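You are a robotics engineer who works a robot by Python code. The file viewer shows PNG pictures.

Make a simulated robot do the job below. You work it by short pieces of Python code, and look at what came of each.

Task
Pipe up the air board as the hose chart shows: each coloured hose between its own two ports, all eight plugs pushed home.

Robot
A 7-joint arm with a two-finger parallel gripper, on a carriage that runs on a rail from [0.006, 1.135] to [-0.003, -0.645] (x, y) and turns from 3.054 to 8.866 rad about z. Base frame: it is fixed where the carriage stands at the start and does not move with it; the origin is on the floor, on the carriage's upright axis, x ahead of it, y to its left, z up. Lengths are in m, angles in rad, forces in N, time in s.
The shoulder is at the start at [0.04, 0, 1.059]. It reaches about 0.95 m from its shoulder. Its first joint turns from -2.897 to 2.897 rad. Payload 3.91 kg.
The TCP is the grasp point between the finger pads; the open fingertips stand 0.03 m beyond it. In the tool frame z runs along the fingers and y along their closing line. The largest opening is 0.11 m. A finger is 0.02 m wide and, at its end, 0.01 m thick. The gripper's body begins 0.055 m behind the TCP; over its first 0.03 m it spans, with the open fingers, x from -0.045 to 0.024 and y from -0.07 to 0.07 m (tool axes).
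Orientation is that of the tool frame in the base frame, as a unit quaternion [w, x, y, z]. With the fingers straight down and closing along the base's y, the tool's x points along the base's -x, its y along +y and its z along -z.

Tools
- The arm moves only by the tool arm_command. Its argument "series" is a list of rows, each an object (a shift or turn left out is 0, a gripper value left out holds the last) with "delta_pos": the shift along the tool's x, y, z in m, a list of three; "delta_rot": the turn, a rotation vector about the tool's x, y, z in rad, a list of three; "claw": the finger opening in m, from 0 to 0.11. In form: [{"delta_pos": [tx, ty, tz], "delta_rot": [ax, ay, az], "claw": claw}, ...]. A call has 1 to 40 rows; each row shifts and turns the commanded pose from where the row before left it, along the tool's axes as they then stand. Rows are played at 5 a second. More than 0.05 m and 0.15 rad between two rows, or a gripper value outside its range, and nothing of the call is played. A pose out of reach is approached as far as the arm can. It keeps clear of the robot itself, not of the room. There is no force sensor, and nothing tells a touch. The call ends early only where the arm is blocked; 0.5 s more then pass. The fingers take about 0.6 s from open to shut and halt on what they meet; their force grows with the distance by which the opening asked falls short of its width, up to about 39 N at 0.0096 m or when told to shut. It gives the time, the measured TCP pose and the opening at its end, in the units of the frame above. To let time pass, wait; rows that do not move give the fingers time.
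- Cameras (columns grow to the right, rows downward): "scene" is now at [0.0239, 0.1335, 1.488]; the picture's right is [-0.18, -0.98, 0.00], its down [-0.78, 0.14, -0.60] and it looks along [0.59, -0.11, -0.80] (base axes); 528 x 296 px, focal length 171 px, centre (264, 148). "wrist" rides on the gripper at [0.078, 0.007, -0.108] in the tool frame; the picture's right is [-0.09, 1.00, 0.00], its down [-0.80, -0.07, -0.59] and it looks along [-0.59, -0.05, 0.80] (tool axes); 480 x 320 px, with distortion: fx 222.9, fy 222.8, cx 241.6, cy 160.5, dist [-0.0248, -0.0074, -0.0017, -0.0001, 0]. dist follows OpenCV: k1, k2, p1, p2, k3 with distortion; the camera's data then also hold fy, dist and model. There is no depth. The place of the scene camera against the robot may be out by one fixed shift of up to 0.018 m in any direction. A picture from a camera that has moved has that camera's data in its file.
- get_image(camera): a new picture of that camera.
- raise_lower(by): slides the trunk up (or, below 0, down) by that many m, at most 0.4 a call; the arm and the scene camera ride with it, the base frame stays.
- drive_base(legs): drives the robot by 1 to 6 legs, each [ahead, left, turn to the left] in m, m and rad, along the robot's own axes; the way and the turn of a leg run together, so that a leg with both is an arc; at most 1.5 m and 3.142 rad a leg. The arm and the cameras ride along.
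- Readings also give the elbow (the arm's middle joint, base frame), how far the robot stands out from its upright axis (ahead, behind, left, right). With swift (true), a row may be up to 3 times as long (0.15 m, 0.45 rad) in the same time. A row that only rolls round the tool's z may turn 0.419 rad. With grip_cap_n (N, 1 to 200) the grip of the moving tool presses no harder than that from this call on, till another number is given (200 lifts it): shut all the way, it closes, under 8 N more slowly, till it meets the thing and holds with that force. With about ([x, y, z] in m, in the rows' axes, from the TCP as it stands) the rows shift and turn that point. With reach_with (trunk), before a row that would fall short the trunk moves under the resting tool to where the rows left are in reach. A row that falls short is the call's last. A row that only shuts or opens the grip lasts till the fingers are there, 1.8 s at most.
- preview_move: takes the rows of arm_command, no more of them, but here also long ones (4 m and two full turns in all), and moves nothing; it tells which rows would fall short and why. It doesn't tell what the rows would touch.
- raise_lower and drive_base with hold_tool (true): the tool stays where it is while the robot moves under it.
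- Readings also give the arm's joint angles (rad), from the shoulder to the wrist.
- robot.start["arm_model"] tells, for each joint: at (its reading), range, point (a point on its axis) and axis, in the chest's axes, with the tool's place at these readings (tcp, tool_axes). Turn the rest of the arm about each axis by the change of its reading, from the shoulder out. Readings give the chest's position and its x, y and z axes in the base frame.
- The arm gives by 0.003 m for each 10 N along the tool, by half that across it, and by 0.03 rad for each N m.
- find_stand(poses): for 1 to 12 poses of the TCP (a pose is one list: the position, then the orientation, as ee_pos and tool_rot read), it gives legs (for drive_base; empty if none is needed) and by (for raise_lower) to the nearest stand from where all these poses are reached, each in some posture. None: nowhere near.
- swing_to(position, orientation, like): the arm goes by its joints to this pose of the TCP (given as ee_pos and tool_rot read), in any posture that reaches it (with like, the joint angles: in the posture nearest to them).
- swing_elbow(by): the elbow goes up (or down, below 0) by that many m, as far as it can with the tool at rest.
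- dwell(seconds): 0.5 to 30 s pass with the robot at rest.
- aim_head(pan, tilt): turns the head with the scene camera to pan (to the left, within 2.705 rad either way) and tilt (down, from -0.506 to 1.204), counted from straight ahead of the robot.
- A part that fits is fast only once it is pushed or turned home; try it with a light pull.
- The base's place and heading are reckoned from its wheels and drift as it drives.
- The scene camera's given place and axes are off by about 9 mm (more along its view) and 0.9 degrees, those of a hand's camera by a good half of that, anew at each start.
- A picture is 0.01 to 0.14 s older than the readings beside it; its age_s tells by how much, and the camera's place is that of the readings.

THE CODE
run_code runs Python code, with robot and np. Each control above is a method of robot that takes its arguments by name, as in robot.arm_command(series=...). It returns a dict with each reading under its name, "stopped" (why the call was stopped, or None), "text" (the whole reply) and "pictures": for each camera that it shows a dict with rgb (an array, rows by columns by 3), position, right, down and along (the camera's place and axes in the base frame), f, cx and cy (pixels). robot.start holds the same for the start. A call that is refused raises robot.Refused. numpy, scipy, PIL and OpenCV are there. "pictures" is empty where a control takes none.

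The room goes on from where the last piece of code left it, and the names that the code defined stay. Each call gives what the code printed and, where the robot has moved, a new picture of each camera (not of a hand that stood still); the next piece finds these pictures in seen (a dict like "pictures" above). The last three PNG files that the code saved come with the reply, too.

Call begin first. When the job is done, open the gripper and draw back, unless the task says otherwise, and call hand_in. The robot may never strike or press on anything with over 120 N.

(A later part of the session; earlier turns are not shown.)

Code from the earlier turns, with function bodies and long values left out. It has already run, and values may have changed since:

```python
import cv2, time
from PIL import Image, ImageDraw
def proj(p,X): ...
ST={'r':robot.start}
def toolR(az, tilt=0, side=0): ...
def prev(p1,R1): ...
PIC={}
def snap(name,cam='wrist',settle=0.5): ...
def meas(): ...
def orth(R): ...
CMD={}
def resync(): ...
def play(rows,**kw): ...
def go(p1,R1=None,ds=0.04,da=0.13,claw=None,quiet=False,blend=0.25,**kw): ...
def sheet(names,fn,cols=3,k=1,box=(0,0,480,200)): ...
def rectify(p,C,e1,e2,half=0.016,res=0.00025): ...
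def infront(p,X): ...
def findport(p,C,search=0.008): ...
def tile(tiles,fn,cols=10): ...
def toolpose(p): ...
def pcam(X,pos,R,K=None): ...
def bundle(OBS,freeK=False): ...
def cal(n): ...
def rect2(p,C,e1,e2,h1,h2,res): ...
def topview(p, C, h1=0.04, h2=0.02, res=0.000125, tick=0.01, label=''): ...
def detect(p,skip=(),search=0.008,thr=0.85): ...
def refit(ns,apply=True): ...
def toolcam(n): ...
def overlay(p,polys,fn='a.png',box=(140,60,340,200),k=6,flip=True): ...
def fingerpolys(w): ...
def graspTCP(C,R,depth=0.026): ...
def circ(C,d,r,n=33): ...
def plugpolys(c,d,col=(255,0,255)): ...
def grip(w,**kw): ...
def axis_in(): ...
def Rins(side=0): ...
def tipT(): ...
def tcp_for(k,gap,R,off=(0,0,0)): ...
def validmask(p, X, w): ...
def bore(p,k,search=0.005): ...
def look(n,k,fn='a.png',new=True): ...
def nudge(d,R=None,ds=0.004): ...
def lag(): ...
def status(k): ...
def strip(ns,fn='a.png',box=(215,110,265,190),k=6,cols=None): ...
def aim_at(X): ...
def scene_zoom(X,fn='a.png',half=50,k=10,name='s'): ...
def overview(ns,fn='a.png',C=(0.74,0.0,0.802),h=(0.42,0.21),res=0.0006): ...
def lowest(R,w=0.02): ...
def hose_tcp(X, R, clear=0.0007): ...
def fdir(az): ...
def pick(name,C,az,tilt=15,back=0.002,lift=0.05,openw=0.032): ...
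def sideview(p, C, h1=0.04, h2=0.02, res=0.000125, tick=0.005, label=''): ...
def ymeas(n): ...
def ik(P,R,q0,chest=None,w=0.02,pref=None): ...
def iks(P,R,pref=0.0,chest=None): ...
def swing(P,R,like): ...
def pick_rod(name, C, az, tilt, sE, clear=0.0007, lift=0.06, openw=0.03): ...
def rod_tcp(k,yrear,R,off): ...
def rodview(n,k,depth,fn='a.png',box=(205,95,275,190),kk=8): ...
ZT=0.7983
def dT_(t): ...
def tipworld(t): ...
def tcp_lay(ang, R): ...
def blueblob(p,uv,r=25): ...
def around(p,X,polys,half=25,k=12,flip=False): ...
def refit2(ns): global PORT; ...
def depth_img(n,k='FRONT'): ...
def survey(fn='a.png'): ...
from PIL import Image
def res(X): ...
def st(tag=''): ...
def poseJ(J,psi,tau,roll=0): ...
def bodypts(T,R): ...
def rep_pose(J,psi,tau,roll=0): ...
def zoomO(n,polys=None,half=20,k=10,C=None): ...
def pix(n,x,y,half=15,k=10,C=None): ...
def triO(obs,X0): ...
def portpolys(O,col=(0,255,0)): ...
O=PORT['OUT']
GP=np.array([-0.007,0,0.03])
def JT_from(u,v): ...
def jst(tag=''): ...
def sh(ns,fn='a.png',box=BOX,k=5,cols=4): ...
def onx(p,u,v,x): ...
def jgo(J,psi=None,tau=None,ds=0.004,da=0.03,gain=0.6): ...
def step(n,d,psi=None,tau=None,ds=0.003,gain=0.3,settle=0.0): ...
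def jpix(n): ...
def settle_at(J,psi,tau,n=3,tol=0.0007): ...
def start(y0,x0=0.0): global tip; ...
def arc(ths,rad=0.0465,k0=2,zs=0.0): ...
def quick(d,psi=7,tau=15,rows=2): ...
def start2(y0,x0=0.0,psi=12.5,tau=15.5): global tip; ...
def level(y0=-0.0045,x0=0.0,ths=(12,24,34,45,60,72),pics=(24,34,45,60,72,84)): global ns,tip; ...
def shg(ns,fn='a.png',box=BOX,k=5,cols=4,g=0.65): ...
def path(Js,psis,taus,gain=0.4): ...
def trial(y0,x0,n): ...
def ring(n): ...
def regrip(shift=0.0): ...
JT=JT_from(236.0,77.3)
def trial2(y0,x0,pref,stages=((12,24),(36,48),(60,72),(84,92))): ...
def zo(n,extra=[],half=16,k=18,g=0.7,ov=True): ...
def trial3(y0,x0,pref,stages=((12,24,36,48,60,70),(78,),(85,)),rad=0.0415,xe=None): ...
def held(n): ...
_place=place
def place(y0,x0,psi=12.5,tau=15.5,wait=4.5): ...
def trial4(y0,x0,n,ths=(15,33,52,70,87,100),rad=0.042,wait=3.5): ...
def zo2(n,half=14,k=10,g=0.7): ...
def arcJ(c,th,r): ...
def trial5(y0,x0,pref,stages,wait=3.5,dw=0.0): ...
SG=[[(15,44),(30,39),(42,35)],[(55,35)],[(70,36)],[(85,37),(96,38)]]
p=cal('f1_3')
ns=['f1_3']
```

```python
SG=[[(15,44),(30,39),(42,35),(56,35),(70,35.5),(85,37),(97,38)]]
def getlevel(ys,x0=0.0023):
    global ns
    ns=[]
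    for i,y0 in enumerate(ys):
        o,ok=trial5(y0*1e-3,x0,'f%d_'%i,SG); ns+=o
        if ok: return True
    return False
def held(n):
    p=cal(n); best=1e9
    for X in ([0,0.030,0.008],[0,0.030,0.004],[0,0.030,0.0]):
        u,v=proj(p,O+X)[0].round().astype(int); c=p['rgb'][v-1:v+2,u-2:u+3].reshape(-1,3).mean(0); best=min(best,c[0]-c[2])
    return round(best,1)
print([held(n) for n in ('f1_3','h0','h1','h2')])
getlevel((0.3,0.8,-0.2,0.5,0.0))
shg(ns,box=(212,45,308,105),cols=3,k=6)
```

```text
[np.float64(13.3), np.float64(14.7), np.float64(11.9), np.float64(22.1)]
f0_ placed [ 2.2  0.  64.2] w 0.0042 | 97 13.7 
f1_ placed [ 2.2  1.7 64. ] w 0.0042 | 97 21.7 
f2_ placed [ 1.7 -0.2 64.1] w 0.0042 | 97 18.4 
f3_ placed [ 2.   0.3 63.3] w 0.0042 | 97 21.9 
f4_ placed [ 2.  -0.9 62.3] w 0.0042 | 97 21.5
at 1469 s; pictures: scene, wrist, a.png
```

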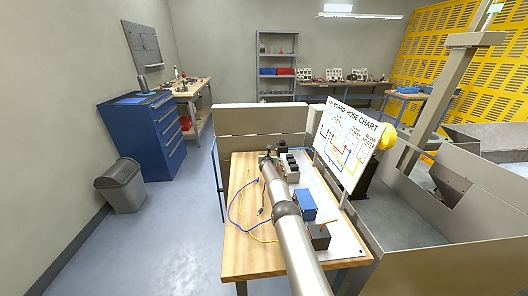

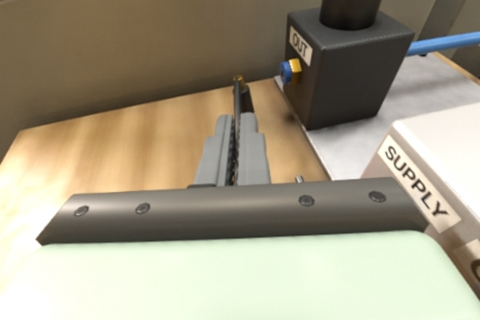

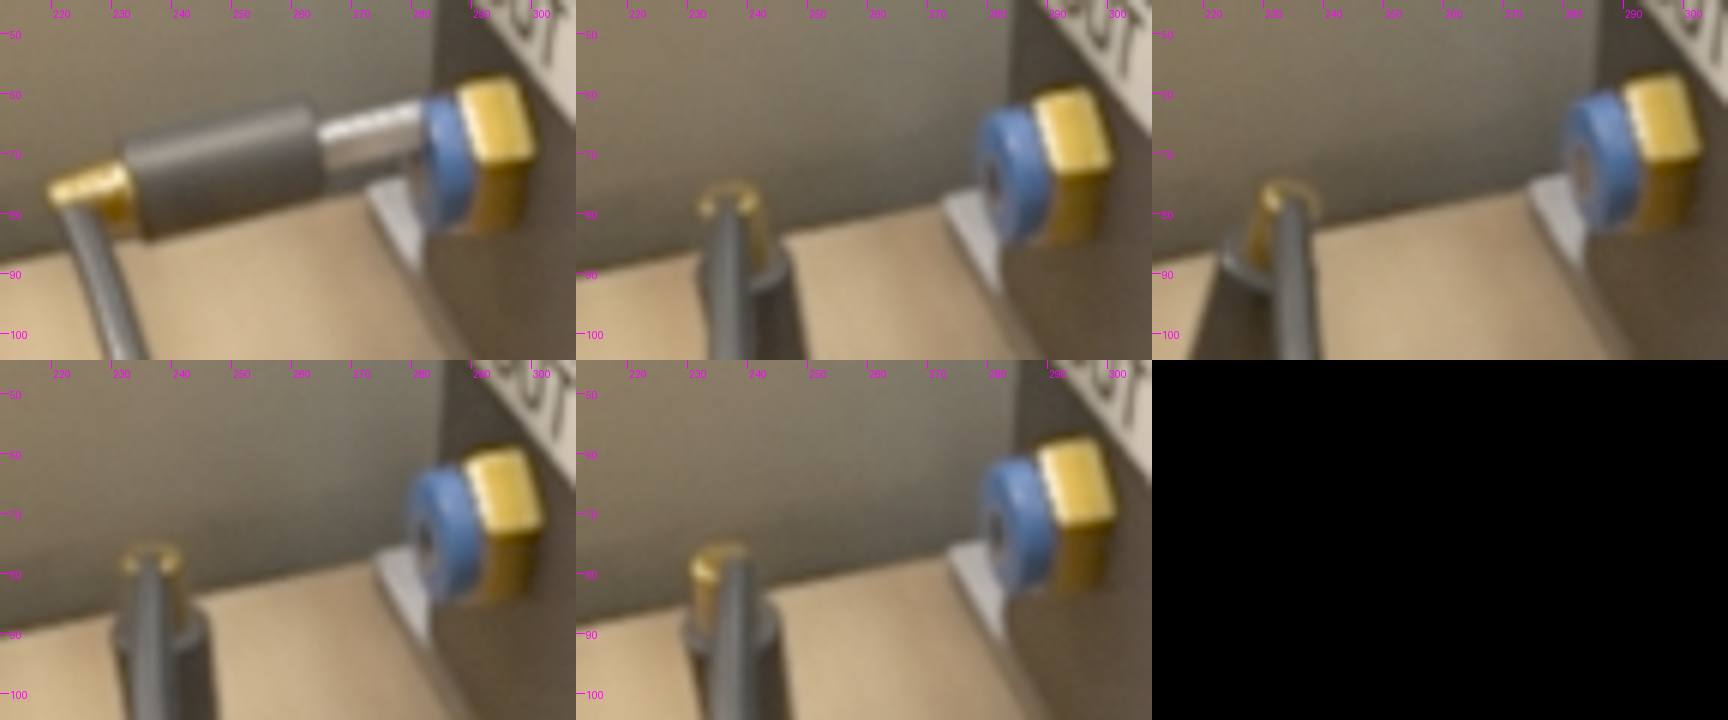

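```python
def bright(n):
    p=cal(n); u,v=proj(p,O+[0,0.011,0.007])[0].round().astype(int); return int(p['rgb'][v-9:v+4,u-3:u+3].min(2).max())
print([bright(n) for n in ('f1_3','h0','h1','h2','f0_0','f1_0','f2_0','f3_0')])
def held(n): return 0 if bright(n)>140 else 20
getlevel((0.2,0.2,0.5,0.0,0.3))
shg(ns,box=(212,45,308,105),cols=3,k=6)
```

```text
[175, 186, 185, 62, 202, 58, 54, 59]
f0_ placed [ 1.7  0.2 62.5] w 0.0042 | 97 0 
f0_0 J-O cmd [ 2.3 37.7  4.4] meas [ 2.4 38.6  4.3] j4 0.379 w 0.0042
at 1487 s; pictures: scene, wrist, a.png
```

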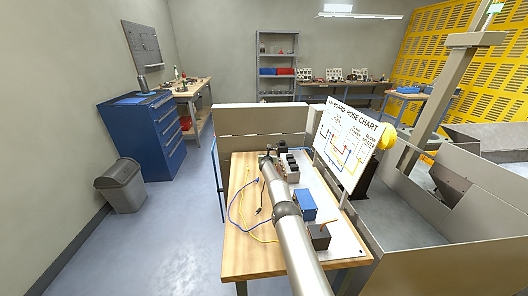

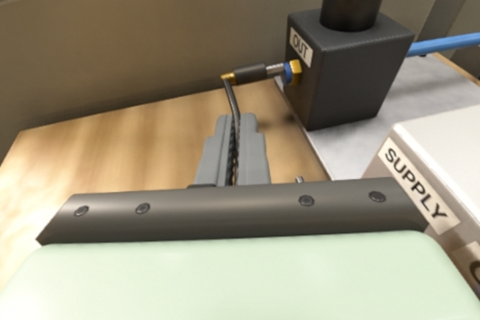

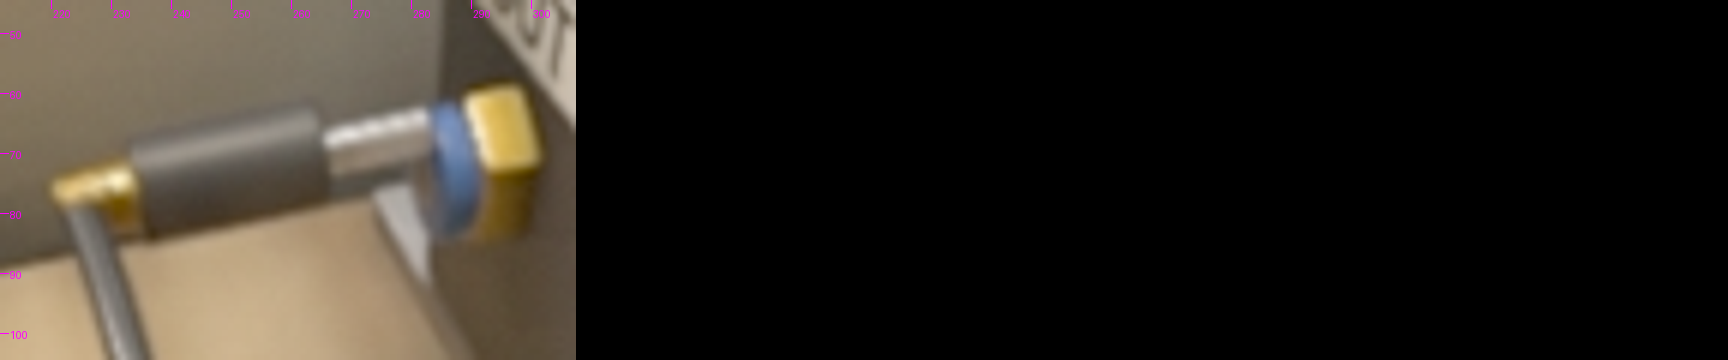

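```python
rep_pose(O+[0.0023,0.04,-0.015],10.5,17)
ns=[]
def step(n,d,psi=None,tau=None,ds=0.003,gain=0.3,settle=0.0):
    jgo(O+np.array(d)*1e-3,psi,tau,ds=ds,gain=gain); snap(n,settle=settle); jst(n); ns.append(n)
def bright(n):
    p=cal(n); u,v=proj(p,O+[0,0.009,0.003])[0].round().astype(int); return int(p['rgb'][v-11:v+5,u-3:u+2].min(2).max())
seq=[([2.3,38.5,-2.5],12,16),([2.3,39.5,-8.5],11.3,16.5),([2.3,40.5,-15],10.5,17),([2.3,42.5,-15],None,None),([2.3,44,-15],None,None)]
for i,(d,ps,ta) in enumerate(seq):
    step('i%d'%i,d,ps,ta); b=bright('i%d'%i); print('   bright',b)
    if b<100: break
shg(ns,box=(215,35,311,95),cols=3,k=6)
tile([zo2(n,half=18,k=10) for n in ns],'b.png',5)
```

```text
psi 10.5 tau 17 T [ 0.9717 -0.0733  0.8394] wrist [ 0.779 -0.038  0.899] dist 0.7409 min y corner [ 0.917 -0.12   0.878] min z 0.812
i0 J-O cmd [ 2.3 38.5 -2.5] meas [ 2.9 40.6 -3.2] j4 0.365 w 0.0042
   bright 198
i1 J-O cmd [ 2.3 39.5 -8.5] meas [ 3.  40.2 -8.7] j4 0.354 w 0.0042
   bright 190
i2 J-O cmd [  2.3  40.5 -15. ] meas [  2.6  39.7 -15.5] j4 0.358 w 0.0042
   bright 125
i3 J-O cmd [  2.3  42.5 -15. ] meas [  3.1  43.  -13.2] j4 0.349 w 0.0042
   bright 180
i4 J-O cmd [  2.3  44.  -15. ] meas [  2.6  43.  -14.5] j4 0.379 w 0.0042
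   bright 170
at 1492 s; pictures: scene, wrist, a.png, b.png
```

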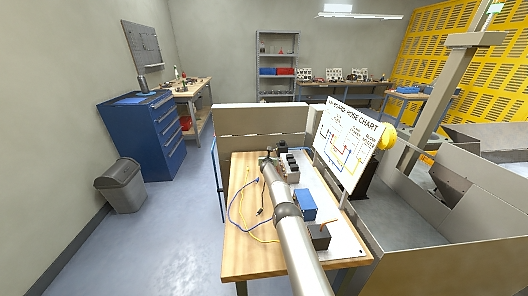

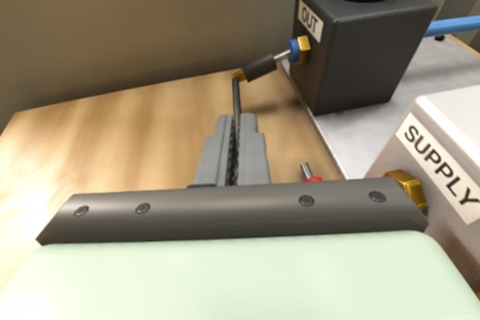

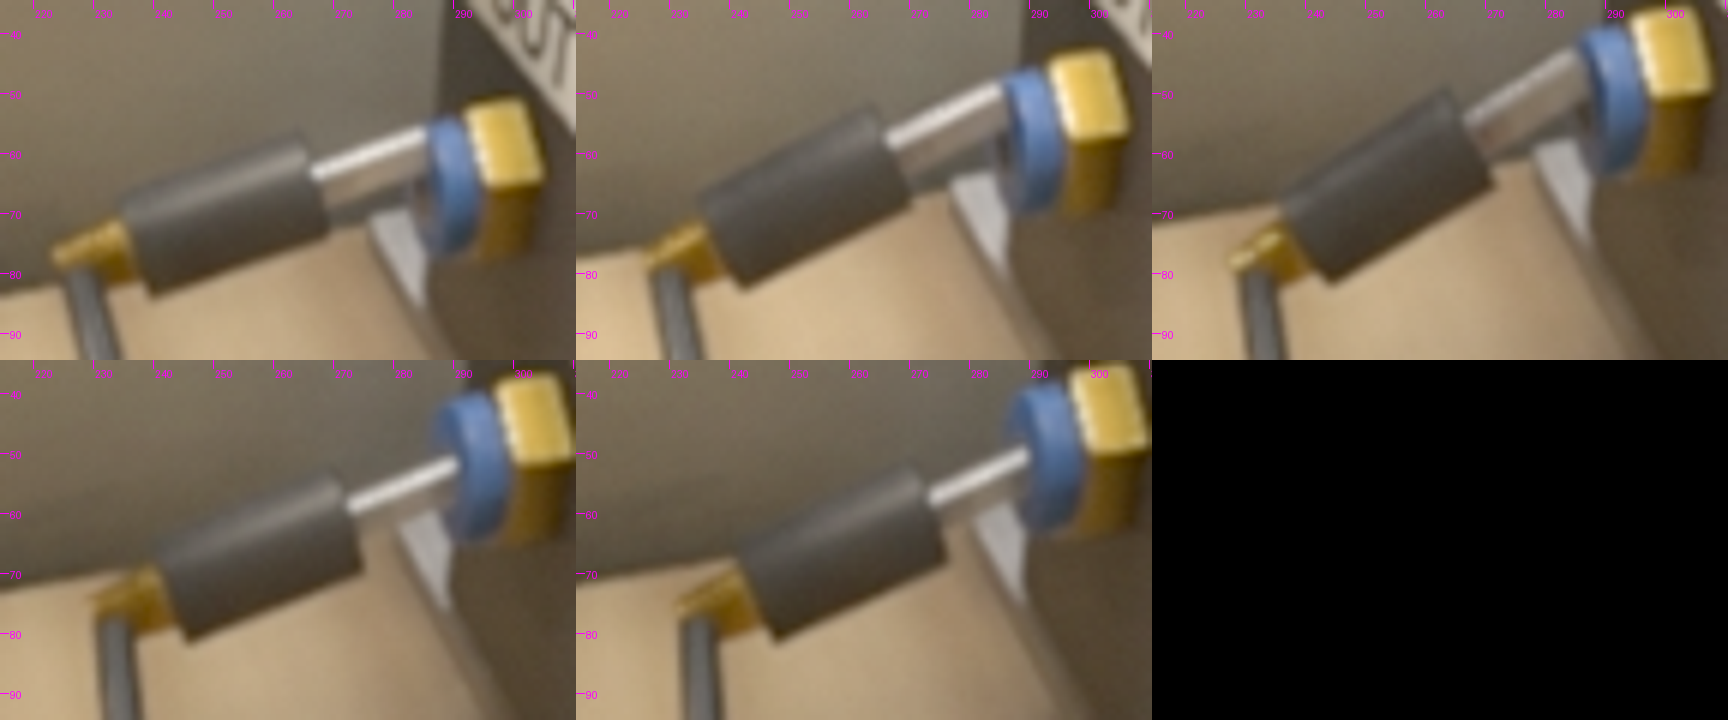

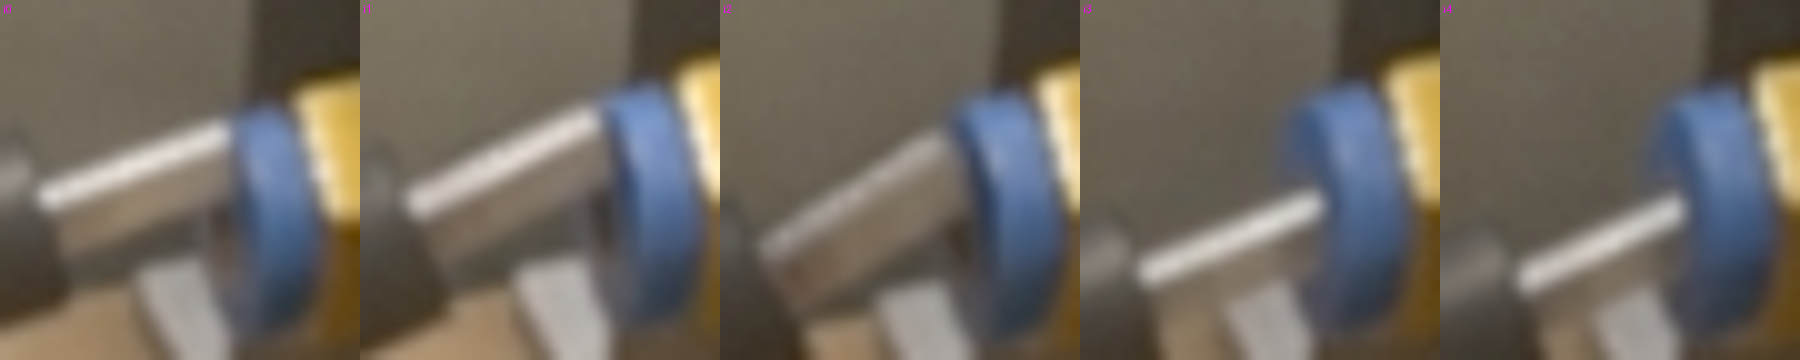

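```python
ns=[]
for i,(d,ps,ta) in enumerate([([2.3,41,-12],10.5,16.5),([2.3,38,-8],11.5,16),([2.3,35,-4],12.5,15.5),([2.3,33,-2],13,15)]):
    step('j%d'%i,d,ps,ta)
shg(ns,box=(215,45,311,95),cols=2,k=10)
```

```text
j0 J-O cmd [  2.3  41.  -12. ] meas [  2.5  40.2 -12.6] j4 0.393 w 0.0042
j1 J-O cmd [ 2.3 38.  -8. ] meas [ 2.7 37.7 -7.4] j4 0.365 w 0.0042
j2 J-O cmd [ 2.3 35.  -4. ] meas [ 3.2 35.4 -5.4] j4 0.333 w 0.0042
j3 J-O cmd [ 2.3 33.  -2. ] meas [ 2.5 33.2 -1.1] j4 0.377 w 0.0042
at 1496 s; pictures: scene, wrist, a.png
```

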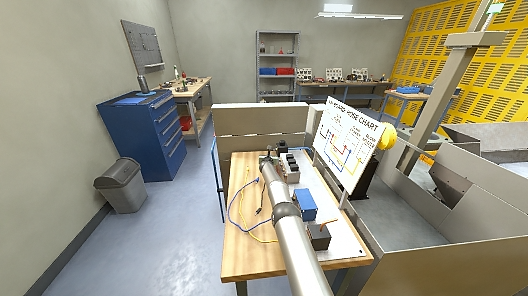

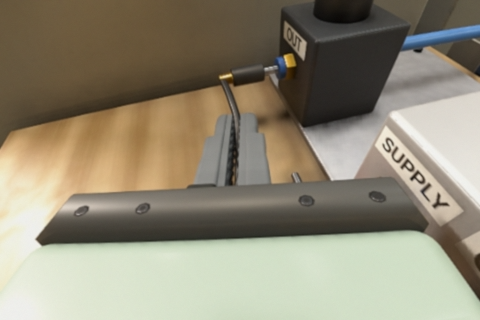

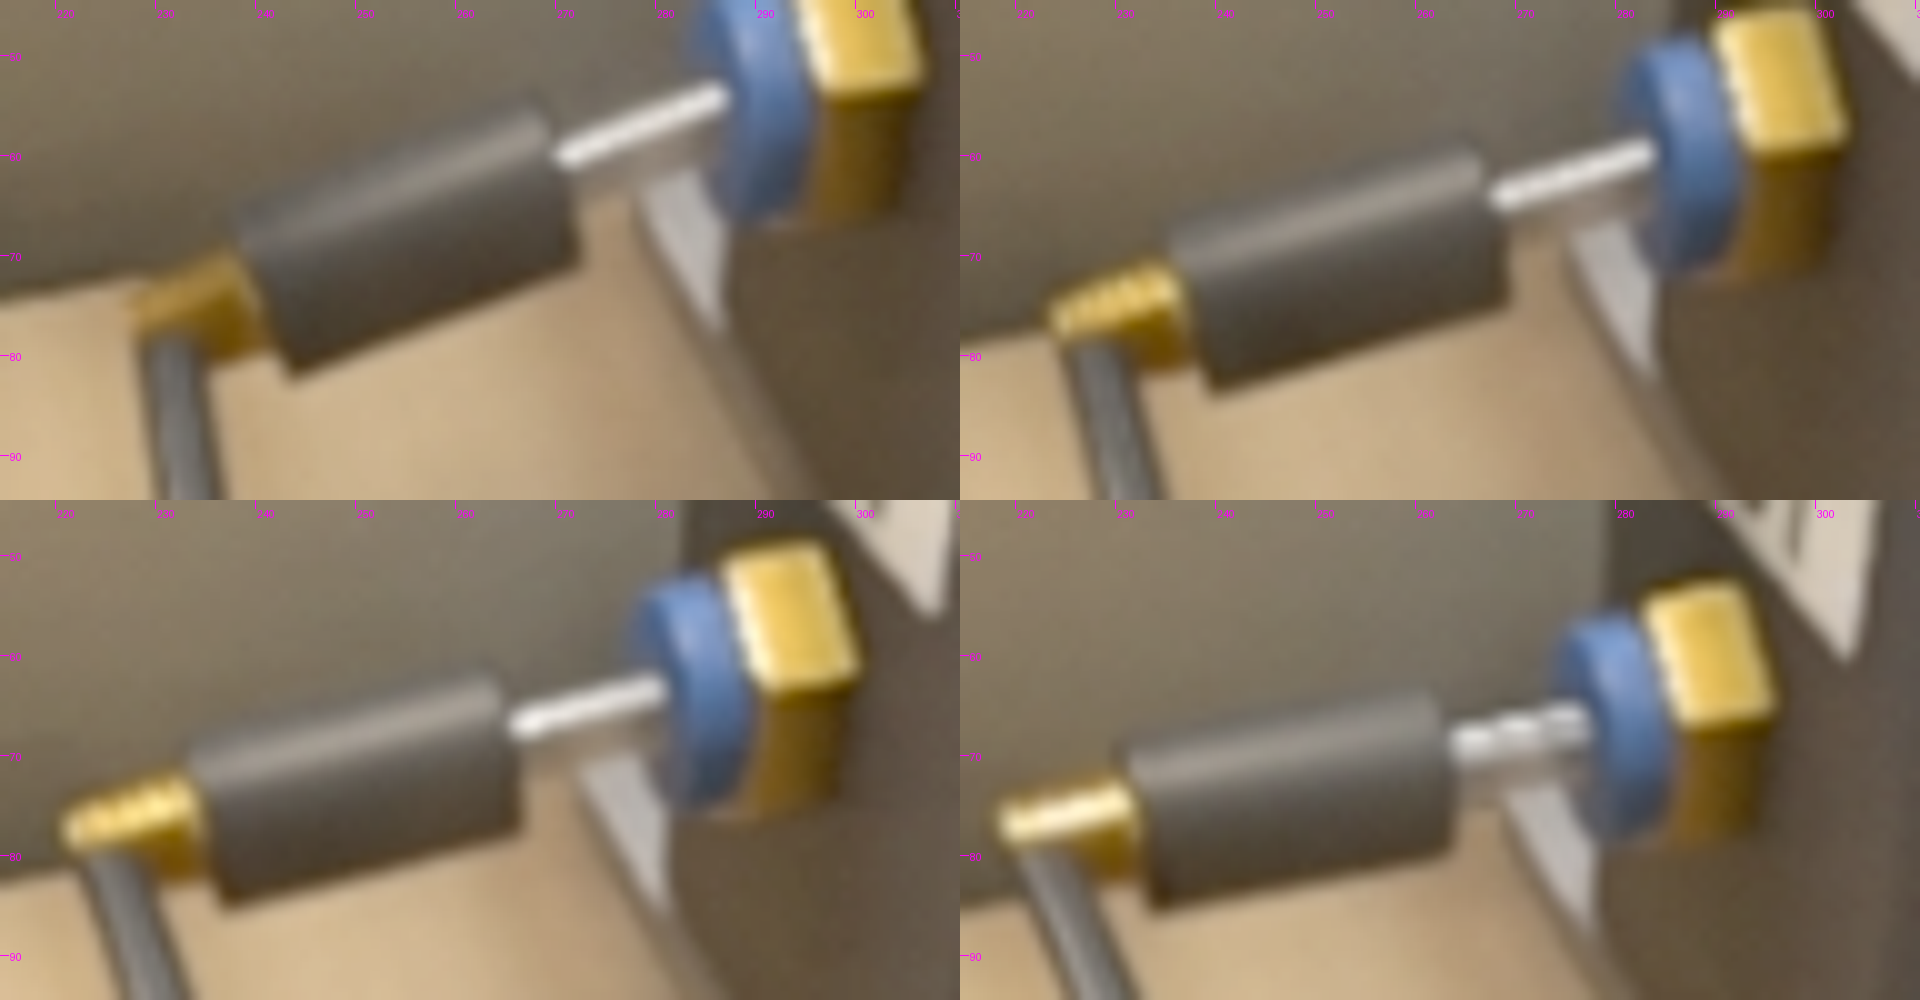

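```python
def fer(n):
    # rear end of the brass ferrule: its leftmost bright part
    im=cv2.resize(PIC[n]['rgb'][66:86,205:250].astype(np.float32),None,fx=8,fy=8,interpolation=cv2.INTER_CUBIC)
    m=((im[...,0]-im[...,2])>62)&(im[...,0]>150); cols=np.where(m.sum(0)>3)[0]
    if len(cols)==0: return None
    c0=cols.min(); rows=np.where(m[:,c0:c0+16].sum(1)>0)[0]
    return np.array([205+c0/8-0.5+1.3,66+rows.mean()/8-0.5+1.3])
def depth(n):
    f=fer(n); X=(onx(cal(n),*f,O[0])-O)*1000; return X
for n in ('f0_0','j1','j2','j3'): print(n,fer(n).round(1),depth(n).round(1))
ns=[]
for i,(dx,dz) in enumerate(((0,-2),(2.5,0),(0,2.5),(-2.5,0),(0,-3),(0,0))):
    step('k%d'%i,[2.3+dx,32,-2+dz],13,15); print('    J0',depth('k%d'%i).round(1))
shg(ns,box=(212,50,302,92),cols=3,k=7)
```

```text
f0_0 [222.2  77.6] [ 0.  52.   8.8]
j1 [205.8  85.1] [ 0.  65.2 -6.5]
j2 [209.8  86.2] [ 0.  60.  -5.7]
j3 [220.2  78.1] [ 0.  48.3  3.4]
k0 J-O cmd [ 2.3 32.  -4. ] meas [ 1.8 30.8 -2.9] j4 0.382 w 0.0042
    J0 [ 0.  48.6  1.5]
k1 J-O cmd [ 4.8 32.  -2. ] meas [ 4.3 31.3 -3.1] j4 0.234 w 0.0042
    J0 [ 0.  48.   2.6]
k2 J-O cmd [ 2.3 32.   0.5] meas [ 2.3 32.6 -0.1] j4 0.356 w 0.0042
    J0 [ 0.  48.5  5.1]
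k3 J-O cmd [-0.2 32.  -2. ] meas [ 0.2 32.4 -1.5] j4 0.428 w 0.0042
    J0 [ 0.  48.5  2.2]
k4 J-O cmd [ 2.3 32.  -5. ] meas [ 1.4 32.6 -5.5] j4 0.384 w 0.0042
    J0 [ 0.  49.2 -1.9]
k5 J-O cmd [ 2.3 32.  -2. ] meas [ 1.2 32.2 -1.6] j4 0.387 w 0.0042
    J0 [ 0.  48.5  1.7]
at 1500 s; pictures: scene, wrist, a.png
```

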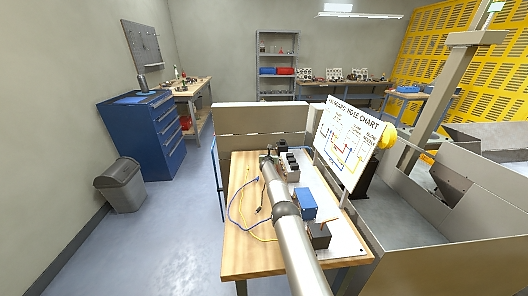

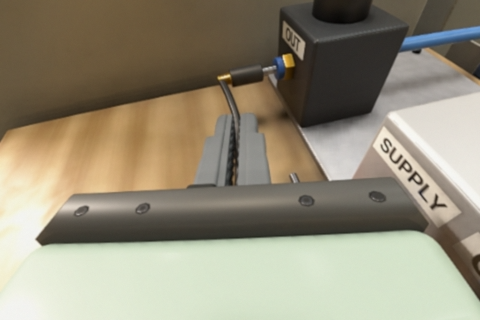

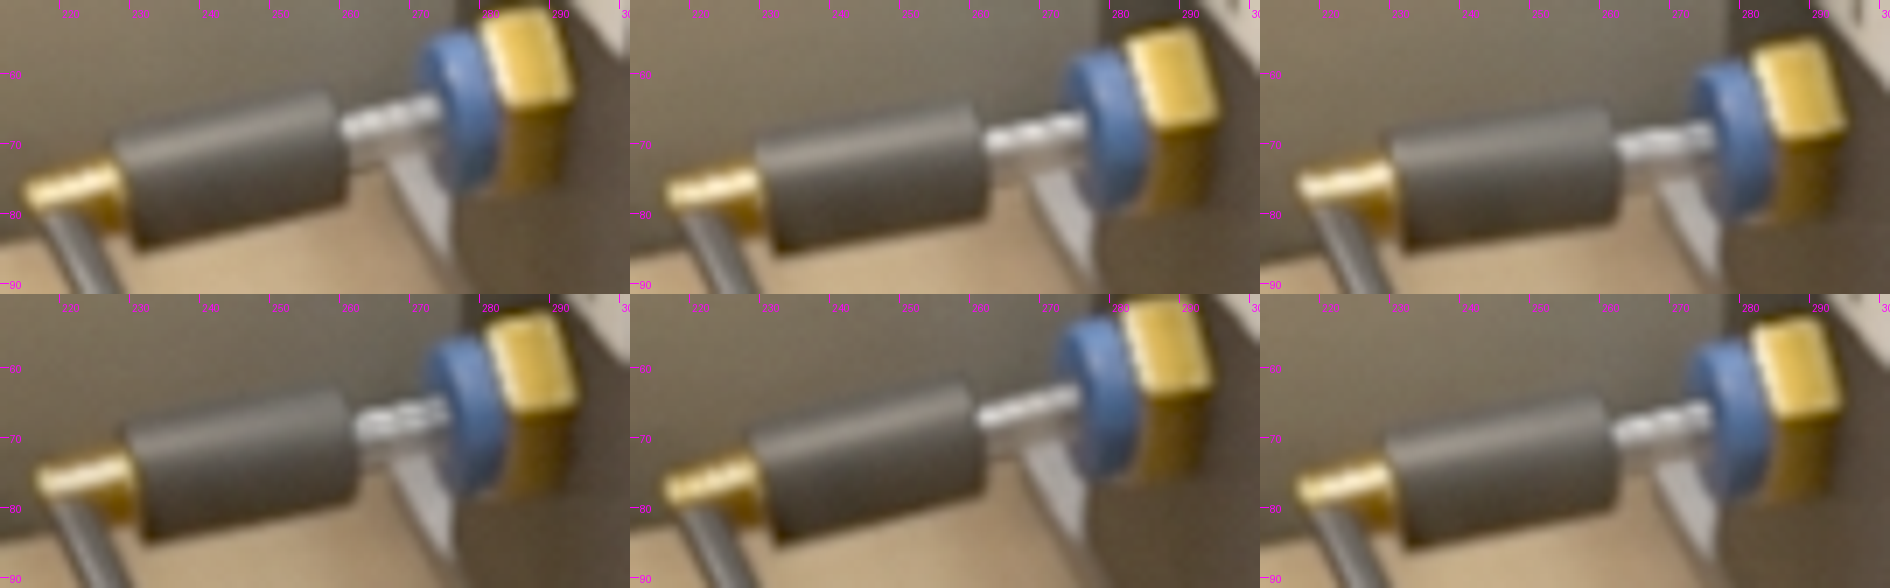

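```python
print(ST['r']['chest position'],ST['r']['elbow'])
for y,ps,ta in ((32,13,15),(27,15.5,13),(23,17.5,12)): rep_pose(O+np.array([1,y,-3])*1e-3,ps,ta)
def fer(n):
    im=cv2.resize(PIC[n]['rgb'][66:84,198:250].astype(np.float32),None,fx=8,fy=8,interpolation=cv2.INTER_CUBIC)
    m=((im[...,0]-im[...,2])>75)&(im[...,0]>150); cols=np.where(m.sum(0)>3)[0]
    if len(cols)==0: return None
    c0=cols.min(); rows=np.where(m[:,c0:c0+16].sum(1)>0)[0]
    return np.array([198+c0/8-0.5+1.2,66+rows.mean()/8-0.5+1.3])
ns=[]
step('k0',[1.5,27,-3],15.5,13); print(depth('k0').round(1))
for i,(dx,dz) in enumerate(((0,0),(0,-2.5),(-2.5,0),(0,2),(1.5,-1))):
    step('k%d'%(i+1),[1+dx,23.5,-3+dz],17.5,12); print('    J0',depth('k%d'%(i+1)).round(1))
shg(ns,box=(200,50,290,92),cols=3,k=7)
```

```text
[-0.0006, -0.0614, 0.9441] [0.4217, -0.0448, 0.9582]
psi 13 tau 15 T [ 0.9711 -0.0777  0.8485] wrist [ 0.778 -0.033  0.902] dist 0.7405 min y corner [ 0.913 -0.122  0.886] min z 0.819
psi 15.5 tau 13 T [ 0.972  -0.0792  0.8456] wrist [ 0.78  -0.026  0.892] dist 0.7428 min y corner [ 0.911 -0.12   0.881] min z 0.814
psi 17.5 tau 12 T [ 0.9729 -0.0804  0.8442] wrist [ 0.782 -0.02   0.887] dist 0.7456 min y corner [ 0.909 -0.119  0.879] min z 0.812
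k0 J-O cmd [ 1.5 27.  -3. ] meas [ 1.2 26.9 -1.2] j4 0.309 w 0.0042
[ 0.  43.4  2.1]
k1 J-O cmd [ 1.  23.5 -3. ] meas [-0.5 24.4 -2.8] j4 0.171 w 0.0042
    J0 [ 0.  47.8  0.8]
k2 J-O cmd [ 1.  23.5 -5.5] meas [-0.6 24.7 -2.1] j4 0.206 w 0.0042
    J0 [ 0.  47.2  1.8]
k3 J-O cmd [-1.5 23.5 -3. ] meas [-3.9 22.2 -0.2] j4 0.387 w 0.0042
    J0 [ 0.  46.1  2. ]
k4 J-O cmd [ 1.  23.5 -1. ] meas [-1.1 22.8  1.2] j4 0.267 w 0.0042
    J0 [ 0.  46.8  4.8]
k5 J-O cmd [ 2.5 23.5 -4. ] meas [-0.5 23.5 -2.6] j4 0.188 w 0.0042
    J0 [ 0.  47.4  1.8]
at 1507 s; pictures: scene, wrist, a.png
```

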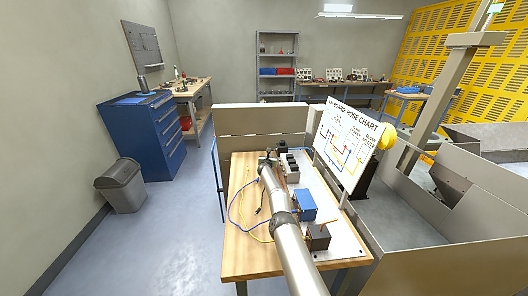

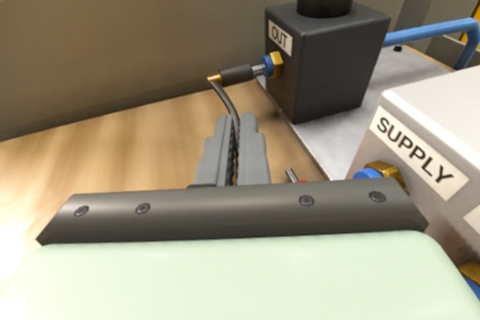

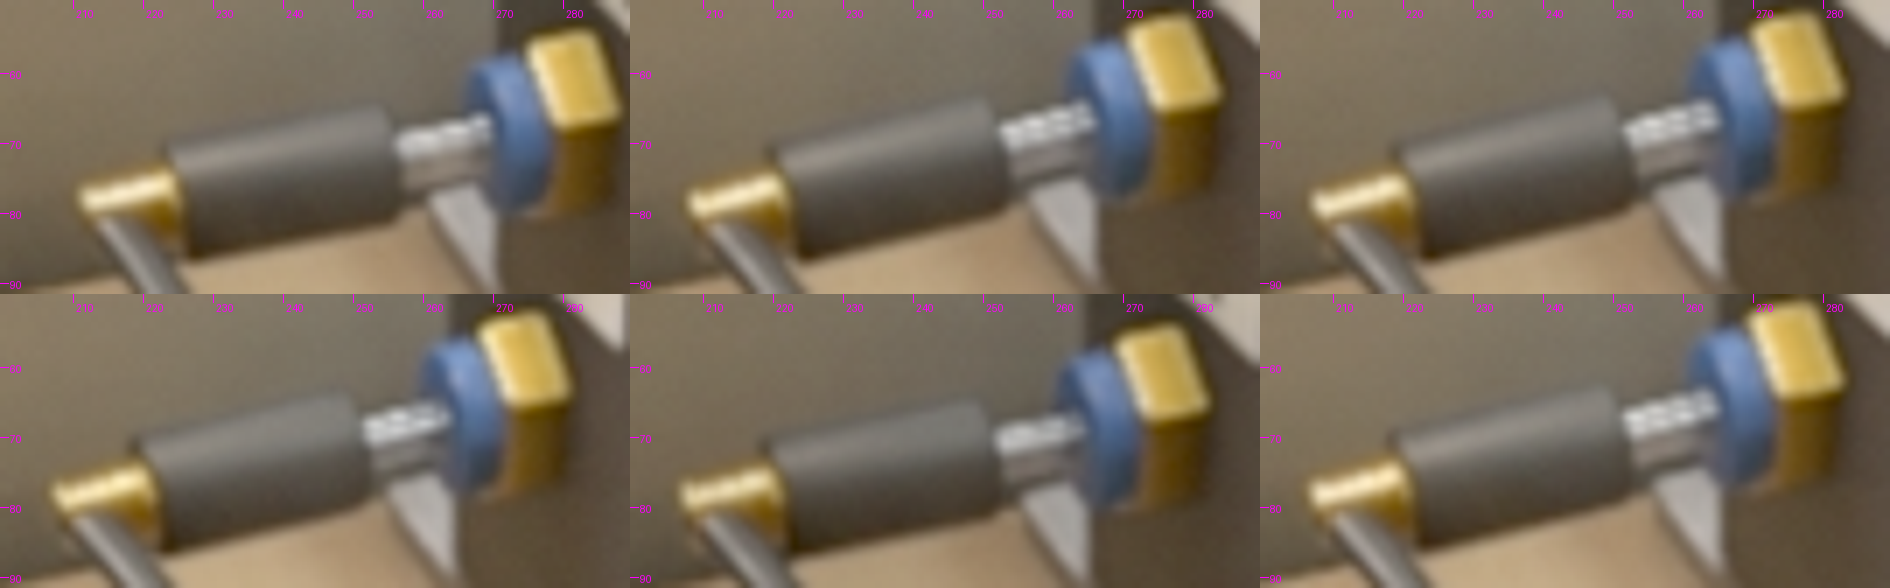

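```python
ns=[]
step('m0',[1,30,-3],14,14); step('m1',[1.5,39,-5],12,15); step('m2',[1,41,-8],12,15.5)
grip(0.009); snap('m3',settle=0.8); ns.append('m3')
grip(0.018); snap('m4',settle=1.5); ns.append('m4')
shg(ns,box=(205,40,305,150),cols=3,k=6)
```

```text
m0 J-O cmd [ 1. 30. -3.] meas [ 0.9 32.  -4.3] j4 0.372 w 0.0042
m1 J-O cmd [ 1.5 39.  -5. ] meas [ 2.2 39.4 -4. ] j4 0.387 w 0.0042
m2 J-O cmd [ 1. 41. -8.] meas [ 1.2 41.3 -8.3] j4 0.393 w 0.0042
at 1513 s; pictures: scene, wrist, a.png
```

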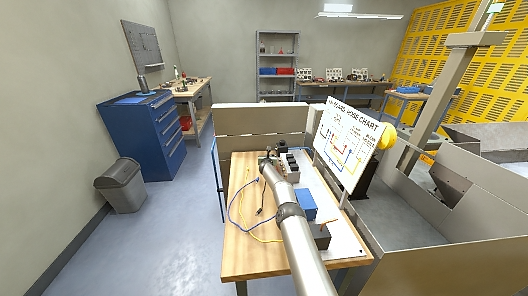

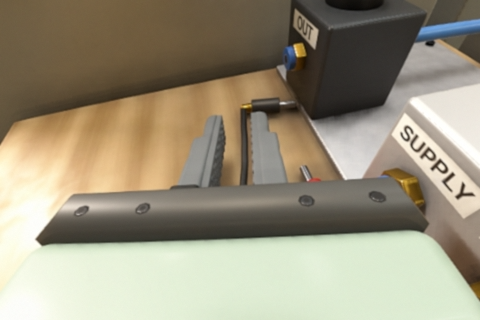

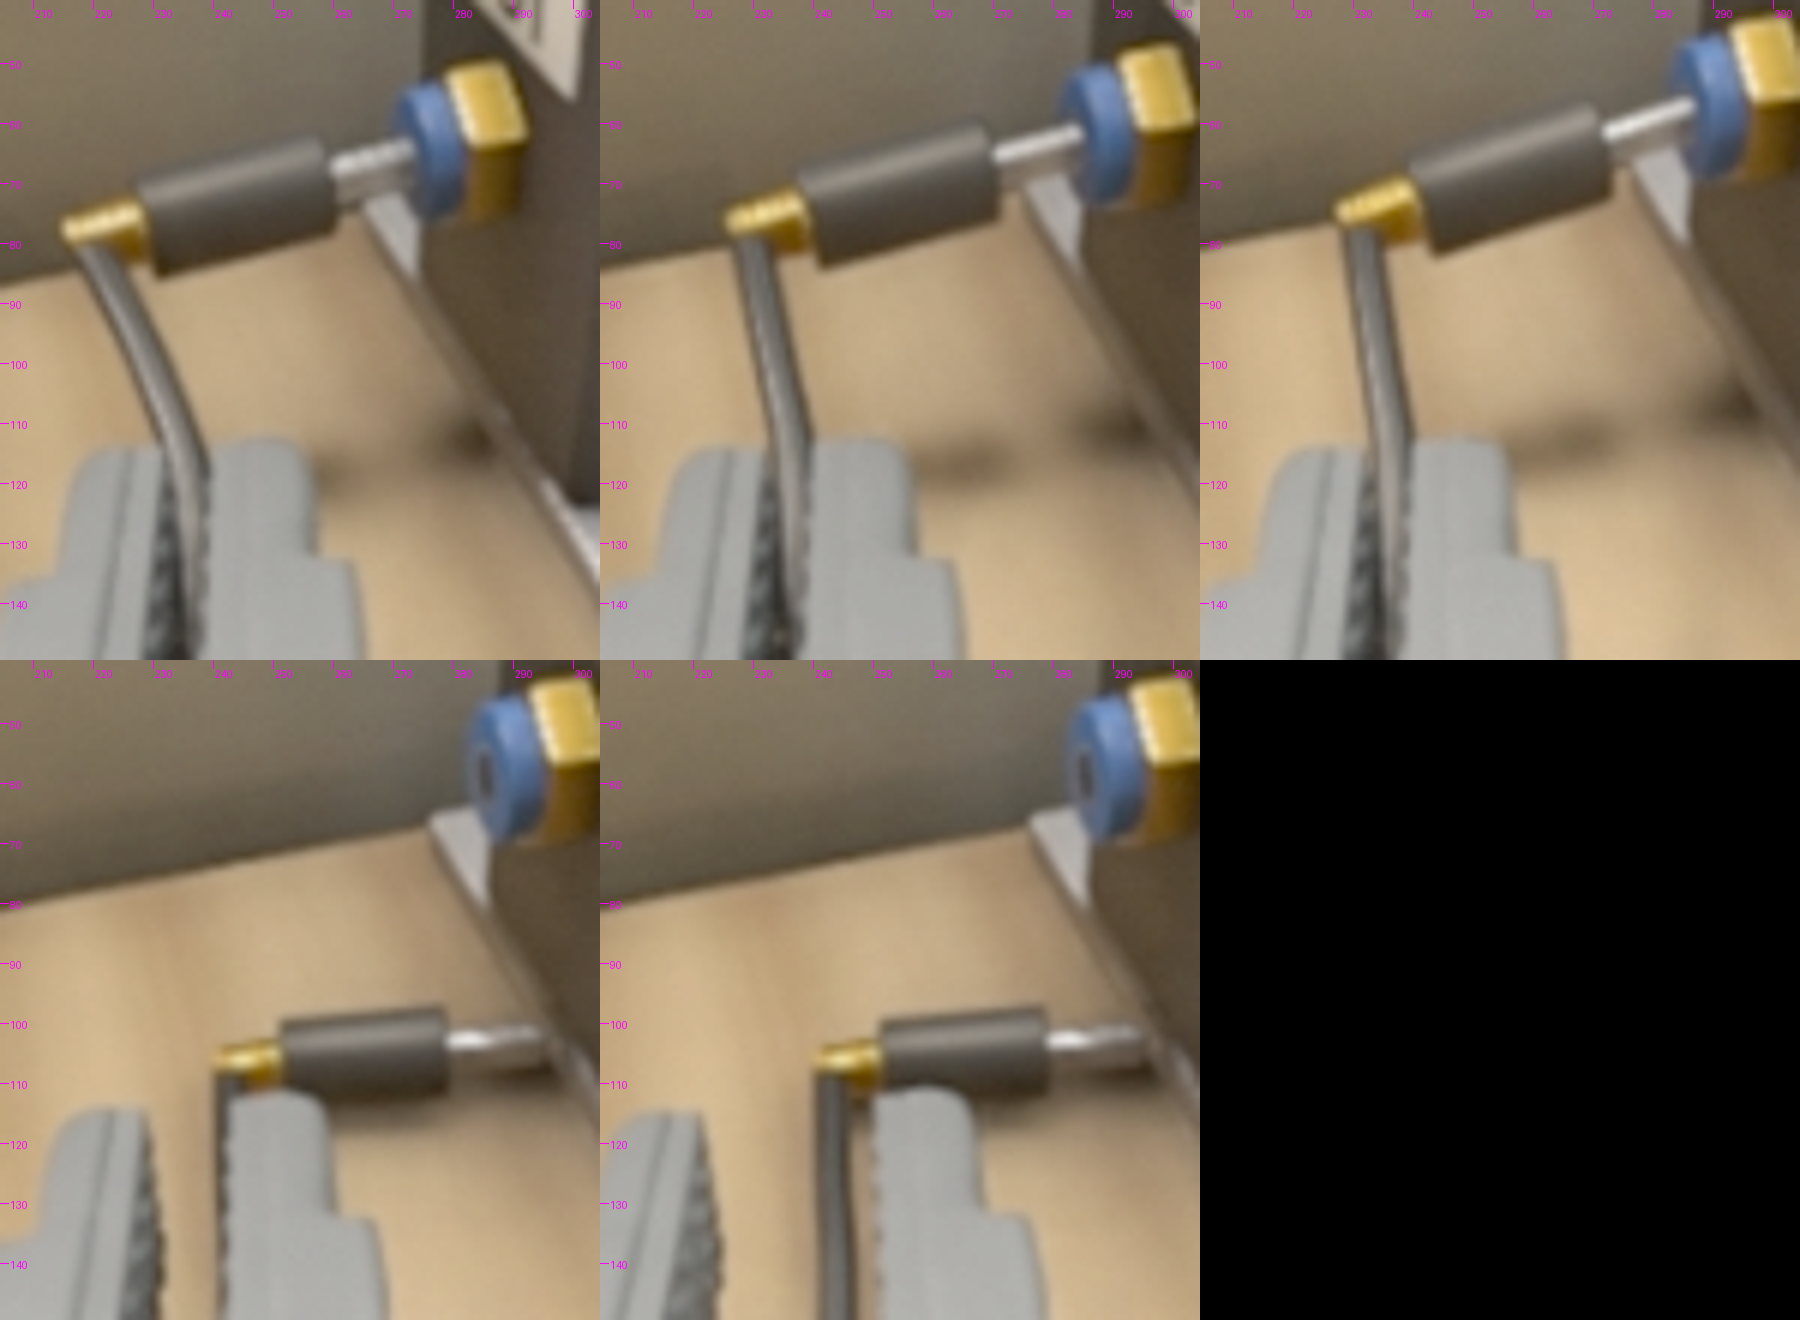

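```python
def hoseplane(n,JT_):
    tc=toolcam(n); e1=(JT_-GP); e1[1]=0; e1/=np.linalg.norm(e1); C=GP+e1*0.028+[0,-0.008,0]
    im=rect2(tc,C,np.array([0,1.,0]),-e1,0.022,0.042,0.0001); im=(255*(im/255.)**0.75).astype(np.uint8)
    im=Image.fromarray(im); d=ImageDraw.Draw(im)
    for s in range(-10,70,10):
        v=(0.042+0.028-s*1e-3)/0.0001; d.line([(0,v),(12,v)],fill=(255,0,255)); d.text((14,v-5),str(s),fill=(255,0,255))
    d.text((60,3),n,fill=(255,0,255)); return im
tile([hoseplane('k2',JT.copy()),hoseplane('m0',JT.copy()),hoseplane('m2',JT.copy()),hoseplane('t5',np.array([0.0204,0,0.0726]))],'a.png',4)
```

```text
at 1513 s; pictures: a.png
```

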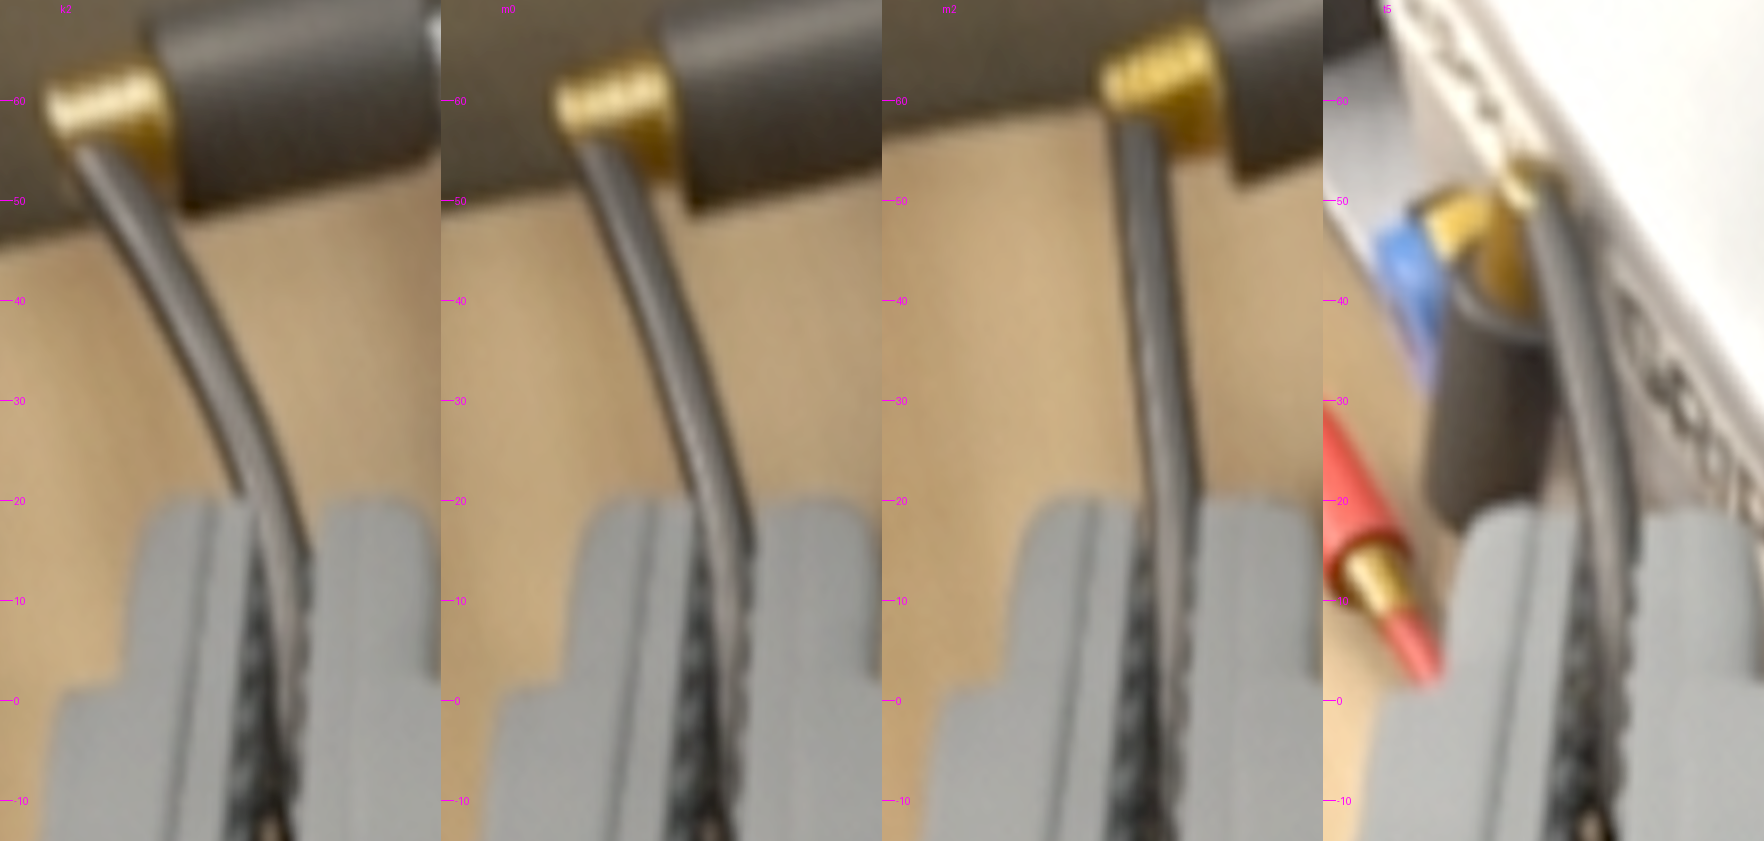

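```python
resync(); R=toolR(170,-60)
go(CMD['p']+[-0.02,0.005,0.03],None,ds=0.01,quiet=True); go([0.925,-0.06,0.86],R,ds=0.015,da=0.06,claw=0.03); snap('n0')
topview(cal('n0'),[1.0,-0.08,0.802],0.09,0.06,0.00018).save('a.png')
```

```text
go err mm [0.6 0.3 2.5] deg [-0.24 -0.3   0.02]
at 1516 s; pictures: scene, wrist, a.png
```

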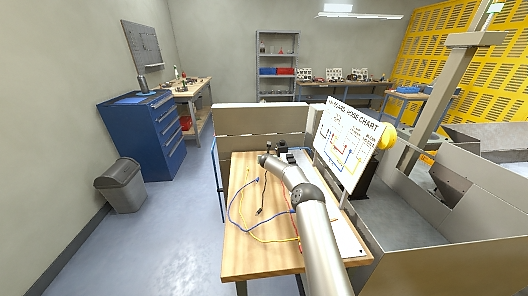

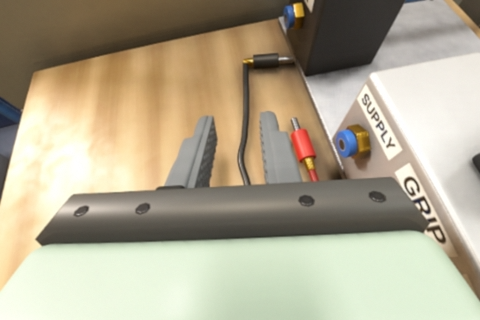

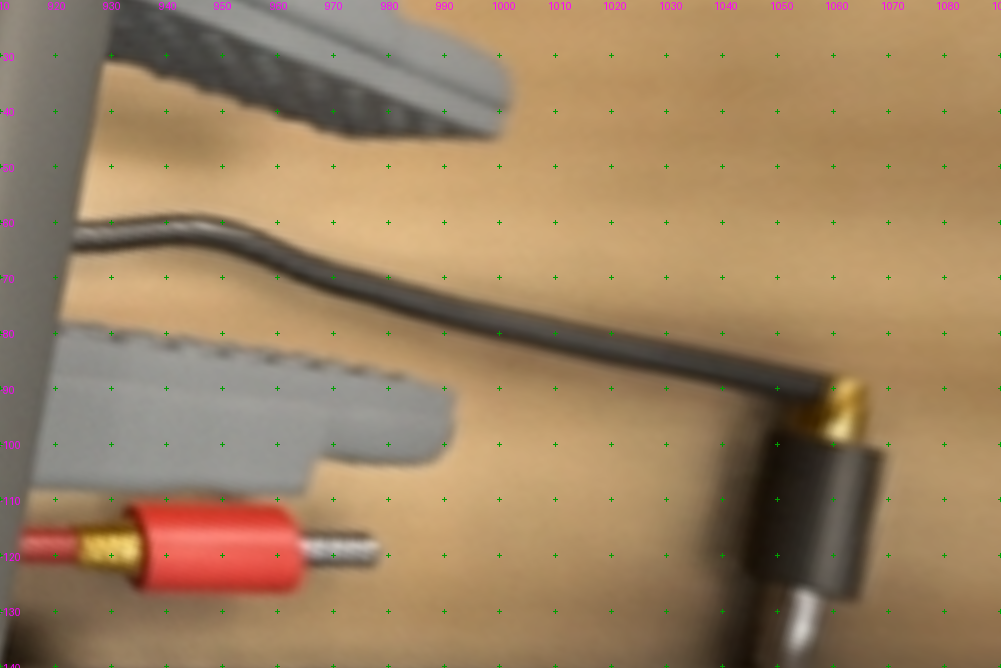

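```python
R=toolR(165,-60); T=hose_tcp(np.array([0.965,-0.0685,ZT]),R,0.0003)
print(prev(T,R))
go(T+[0,0,0.012],R,ds=0.012,claw=0.022); go(T,R,ds=0.004); grip(0.0); st()
R2=toolR(178,-60); T2=hose_tcp(np.array([0.885,-0.025,ZT]),R2,0.0015)
go(T+[-0.01,0.005,0.006],R,ds=0.006,quiet=True); go(T2+[0,0,0.005],R2,ds=0.012,da=0.04,quiet=True); go(T2,R2,ds=0.003,quiet=True)
grip(0.022); nudge([0.02,0,0.018],ds=0.006); snap('n1')
topview(cal('n1'),[0.96,-0.035,0.803],0.06,0.04,0.00012).save('a.png')
```

```text
every row is in reach
go err mm [-1.   0.2 -1.3] deg [-0.03 -0.05 -0.18]
go err mm [-0.5  1.   0.8] deg [-0.11 -0.26 -0.05]
 p [ 0.9436 -0.0615  0.8232] lag mm [-1.   1.3  0.7] rot [-0.02  0.08 -0.03] w 0.0039
at 1525 s; pictures: scene, wrist, a.png
```

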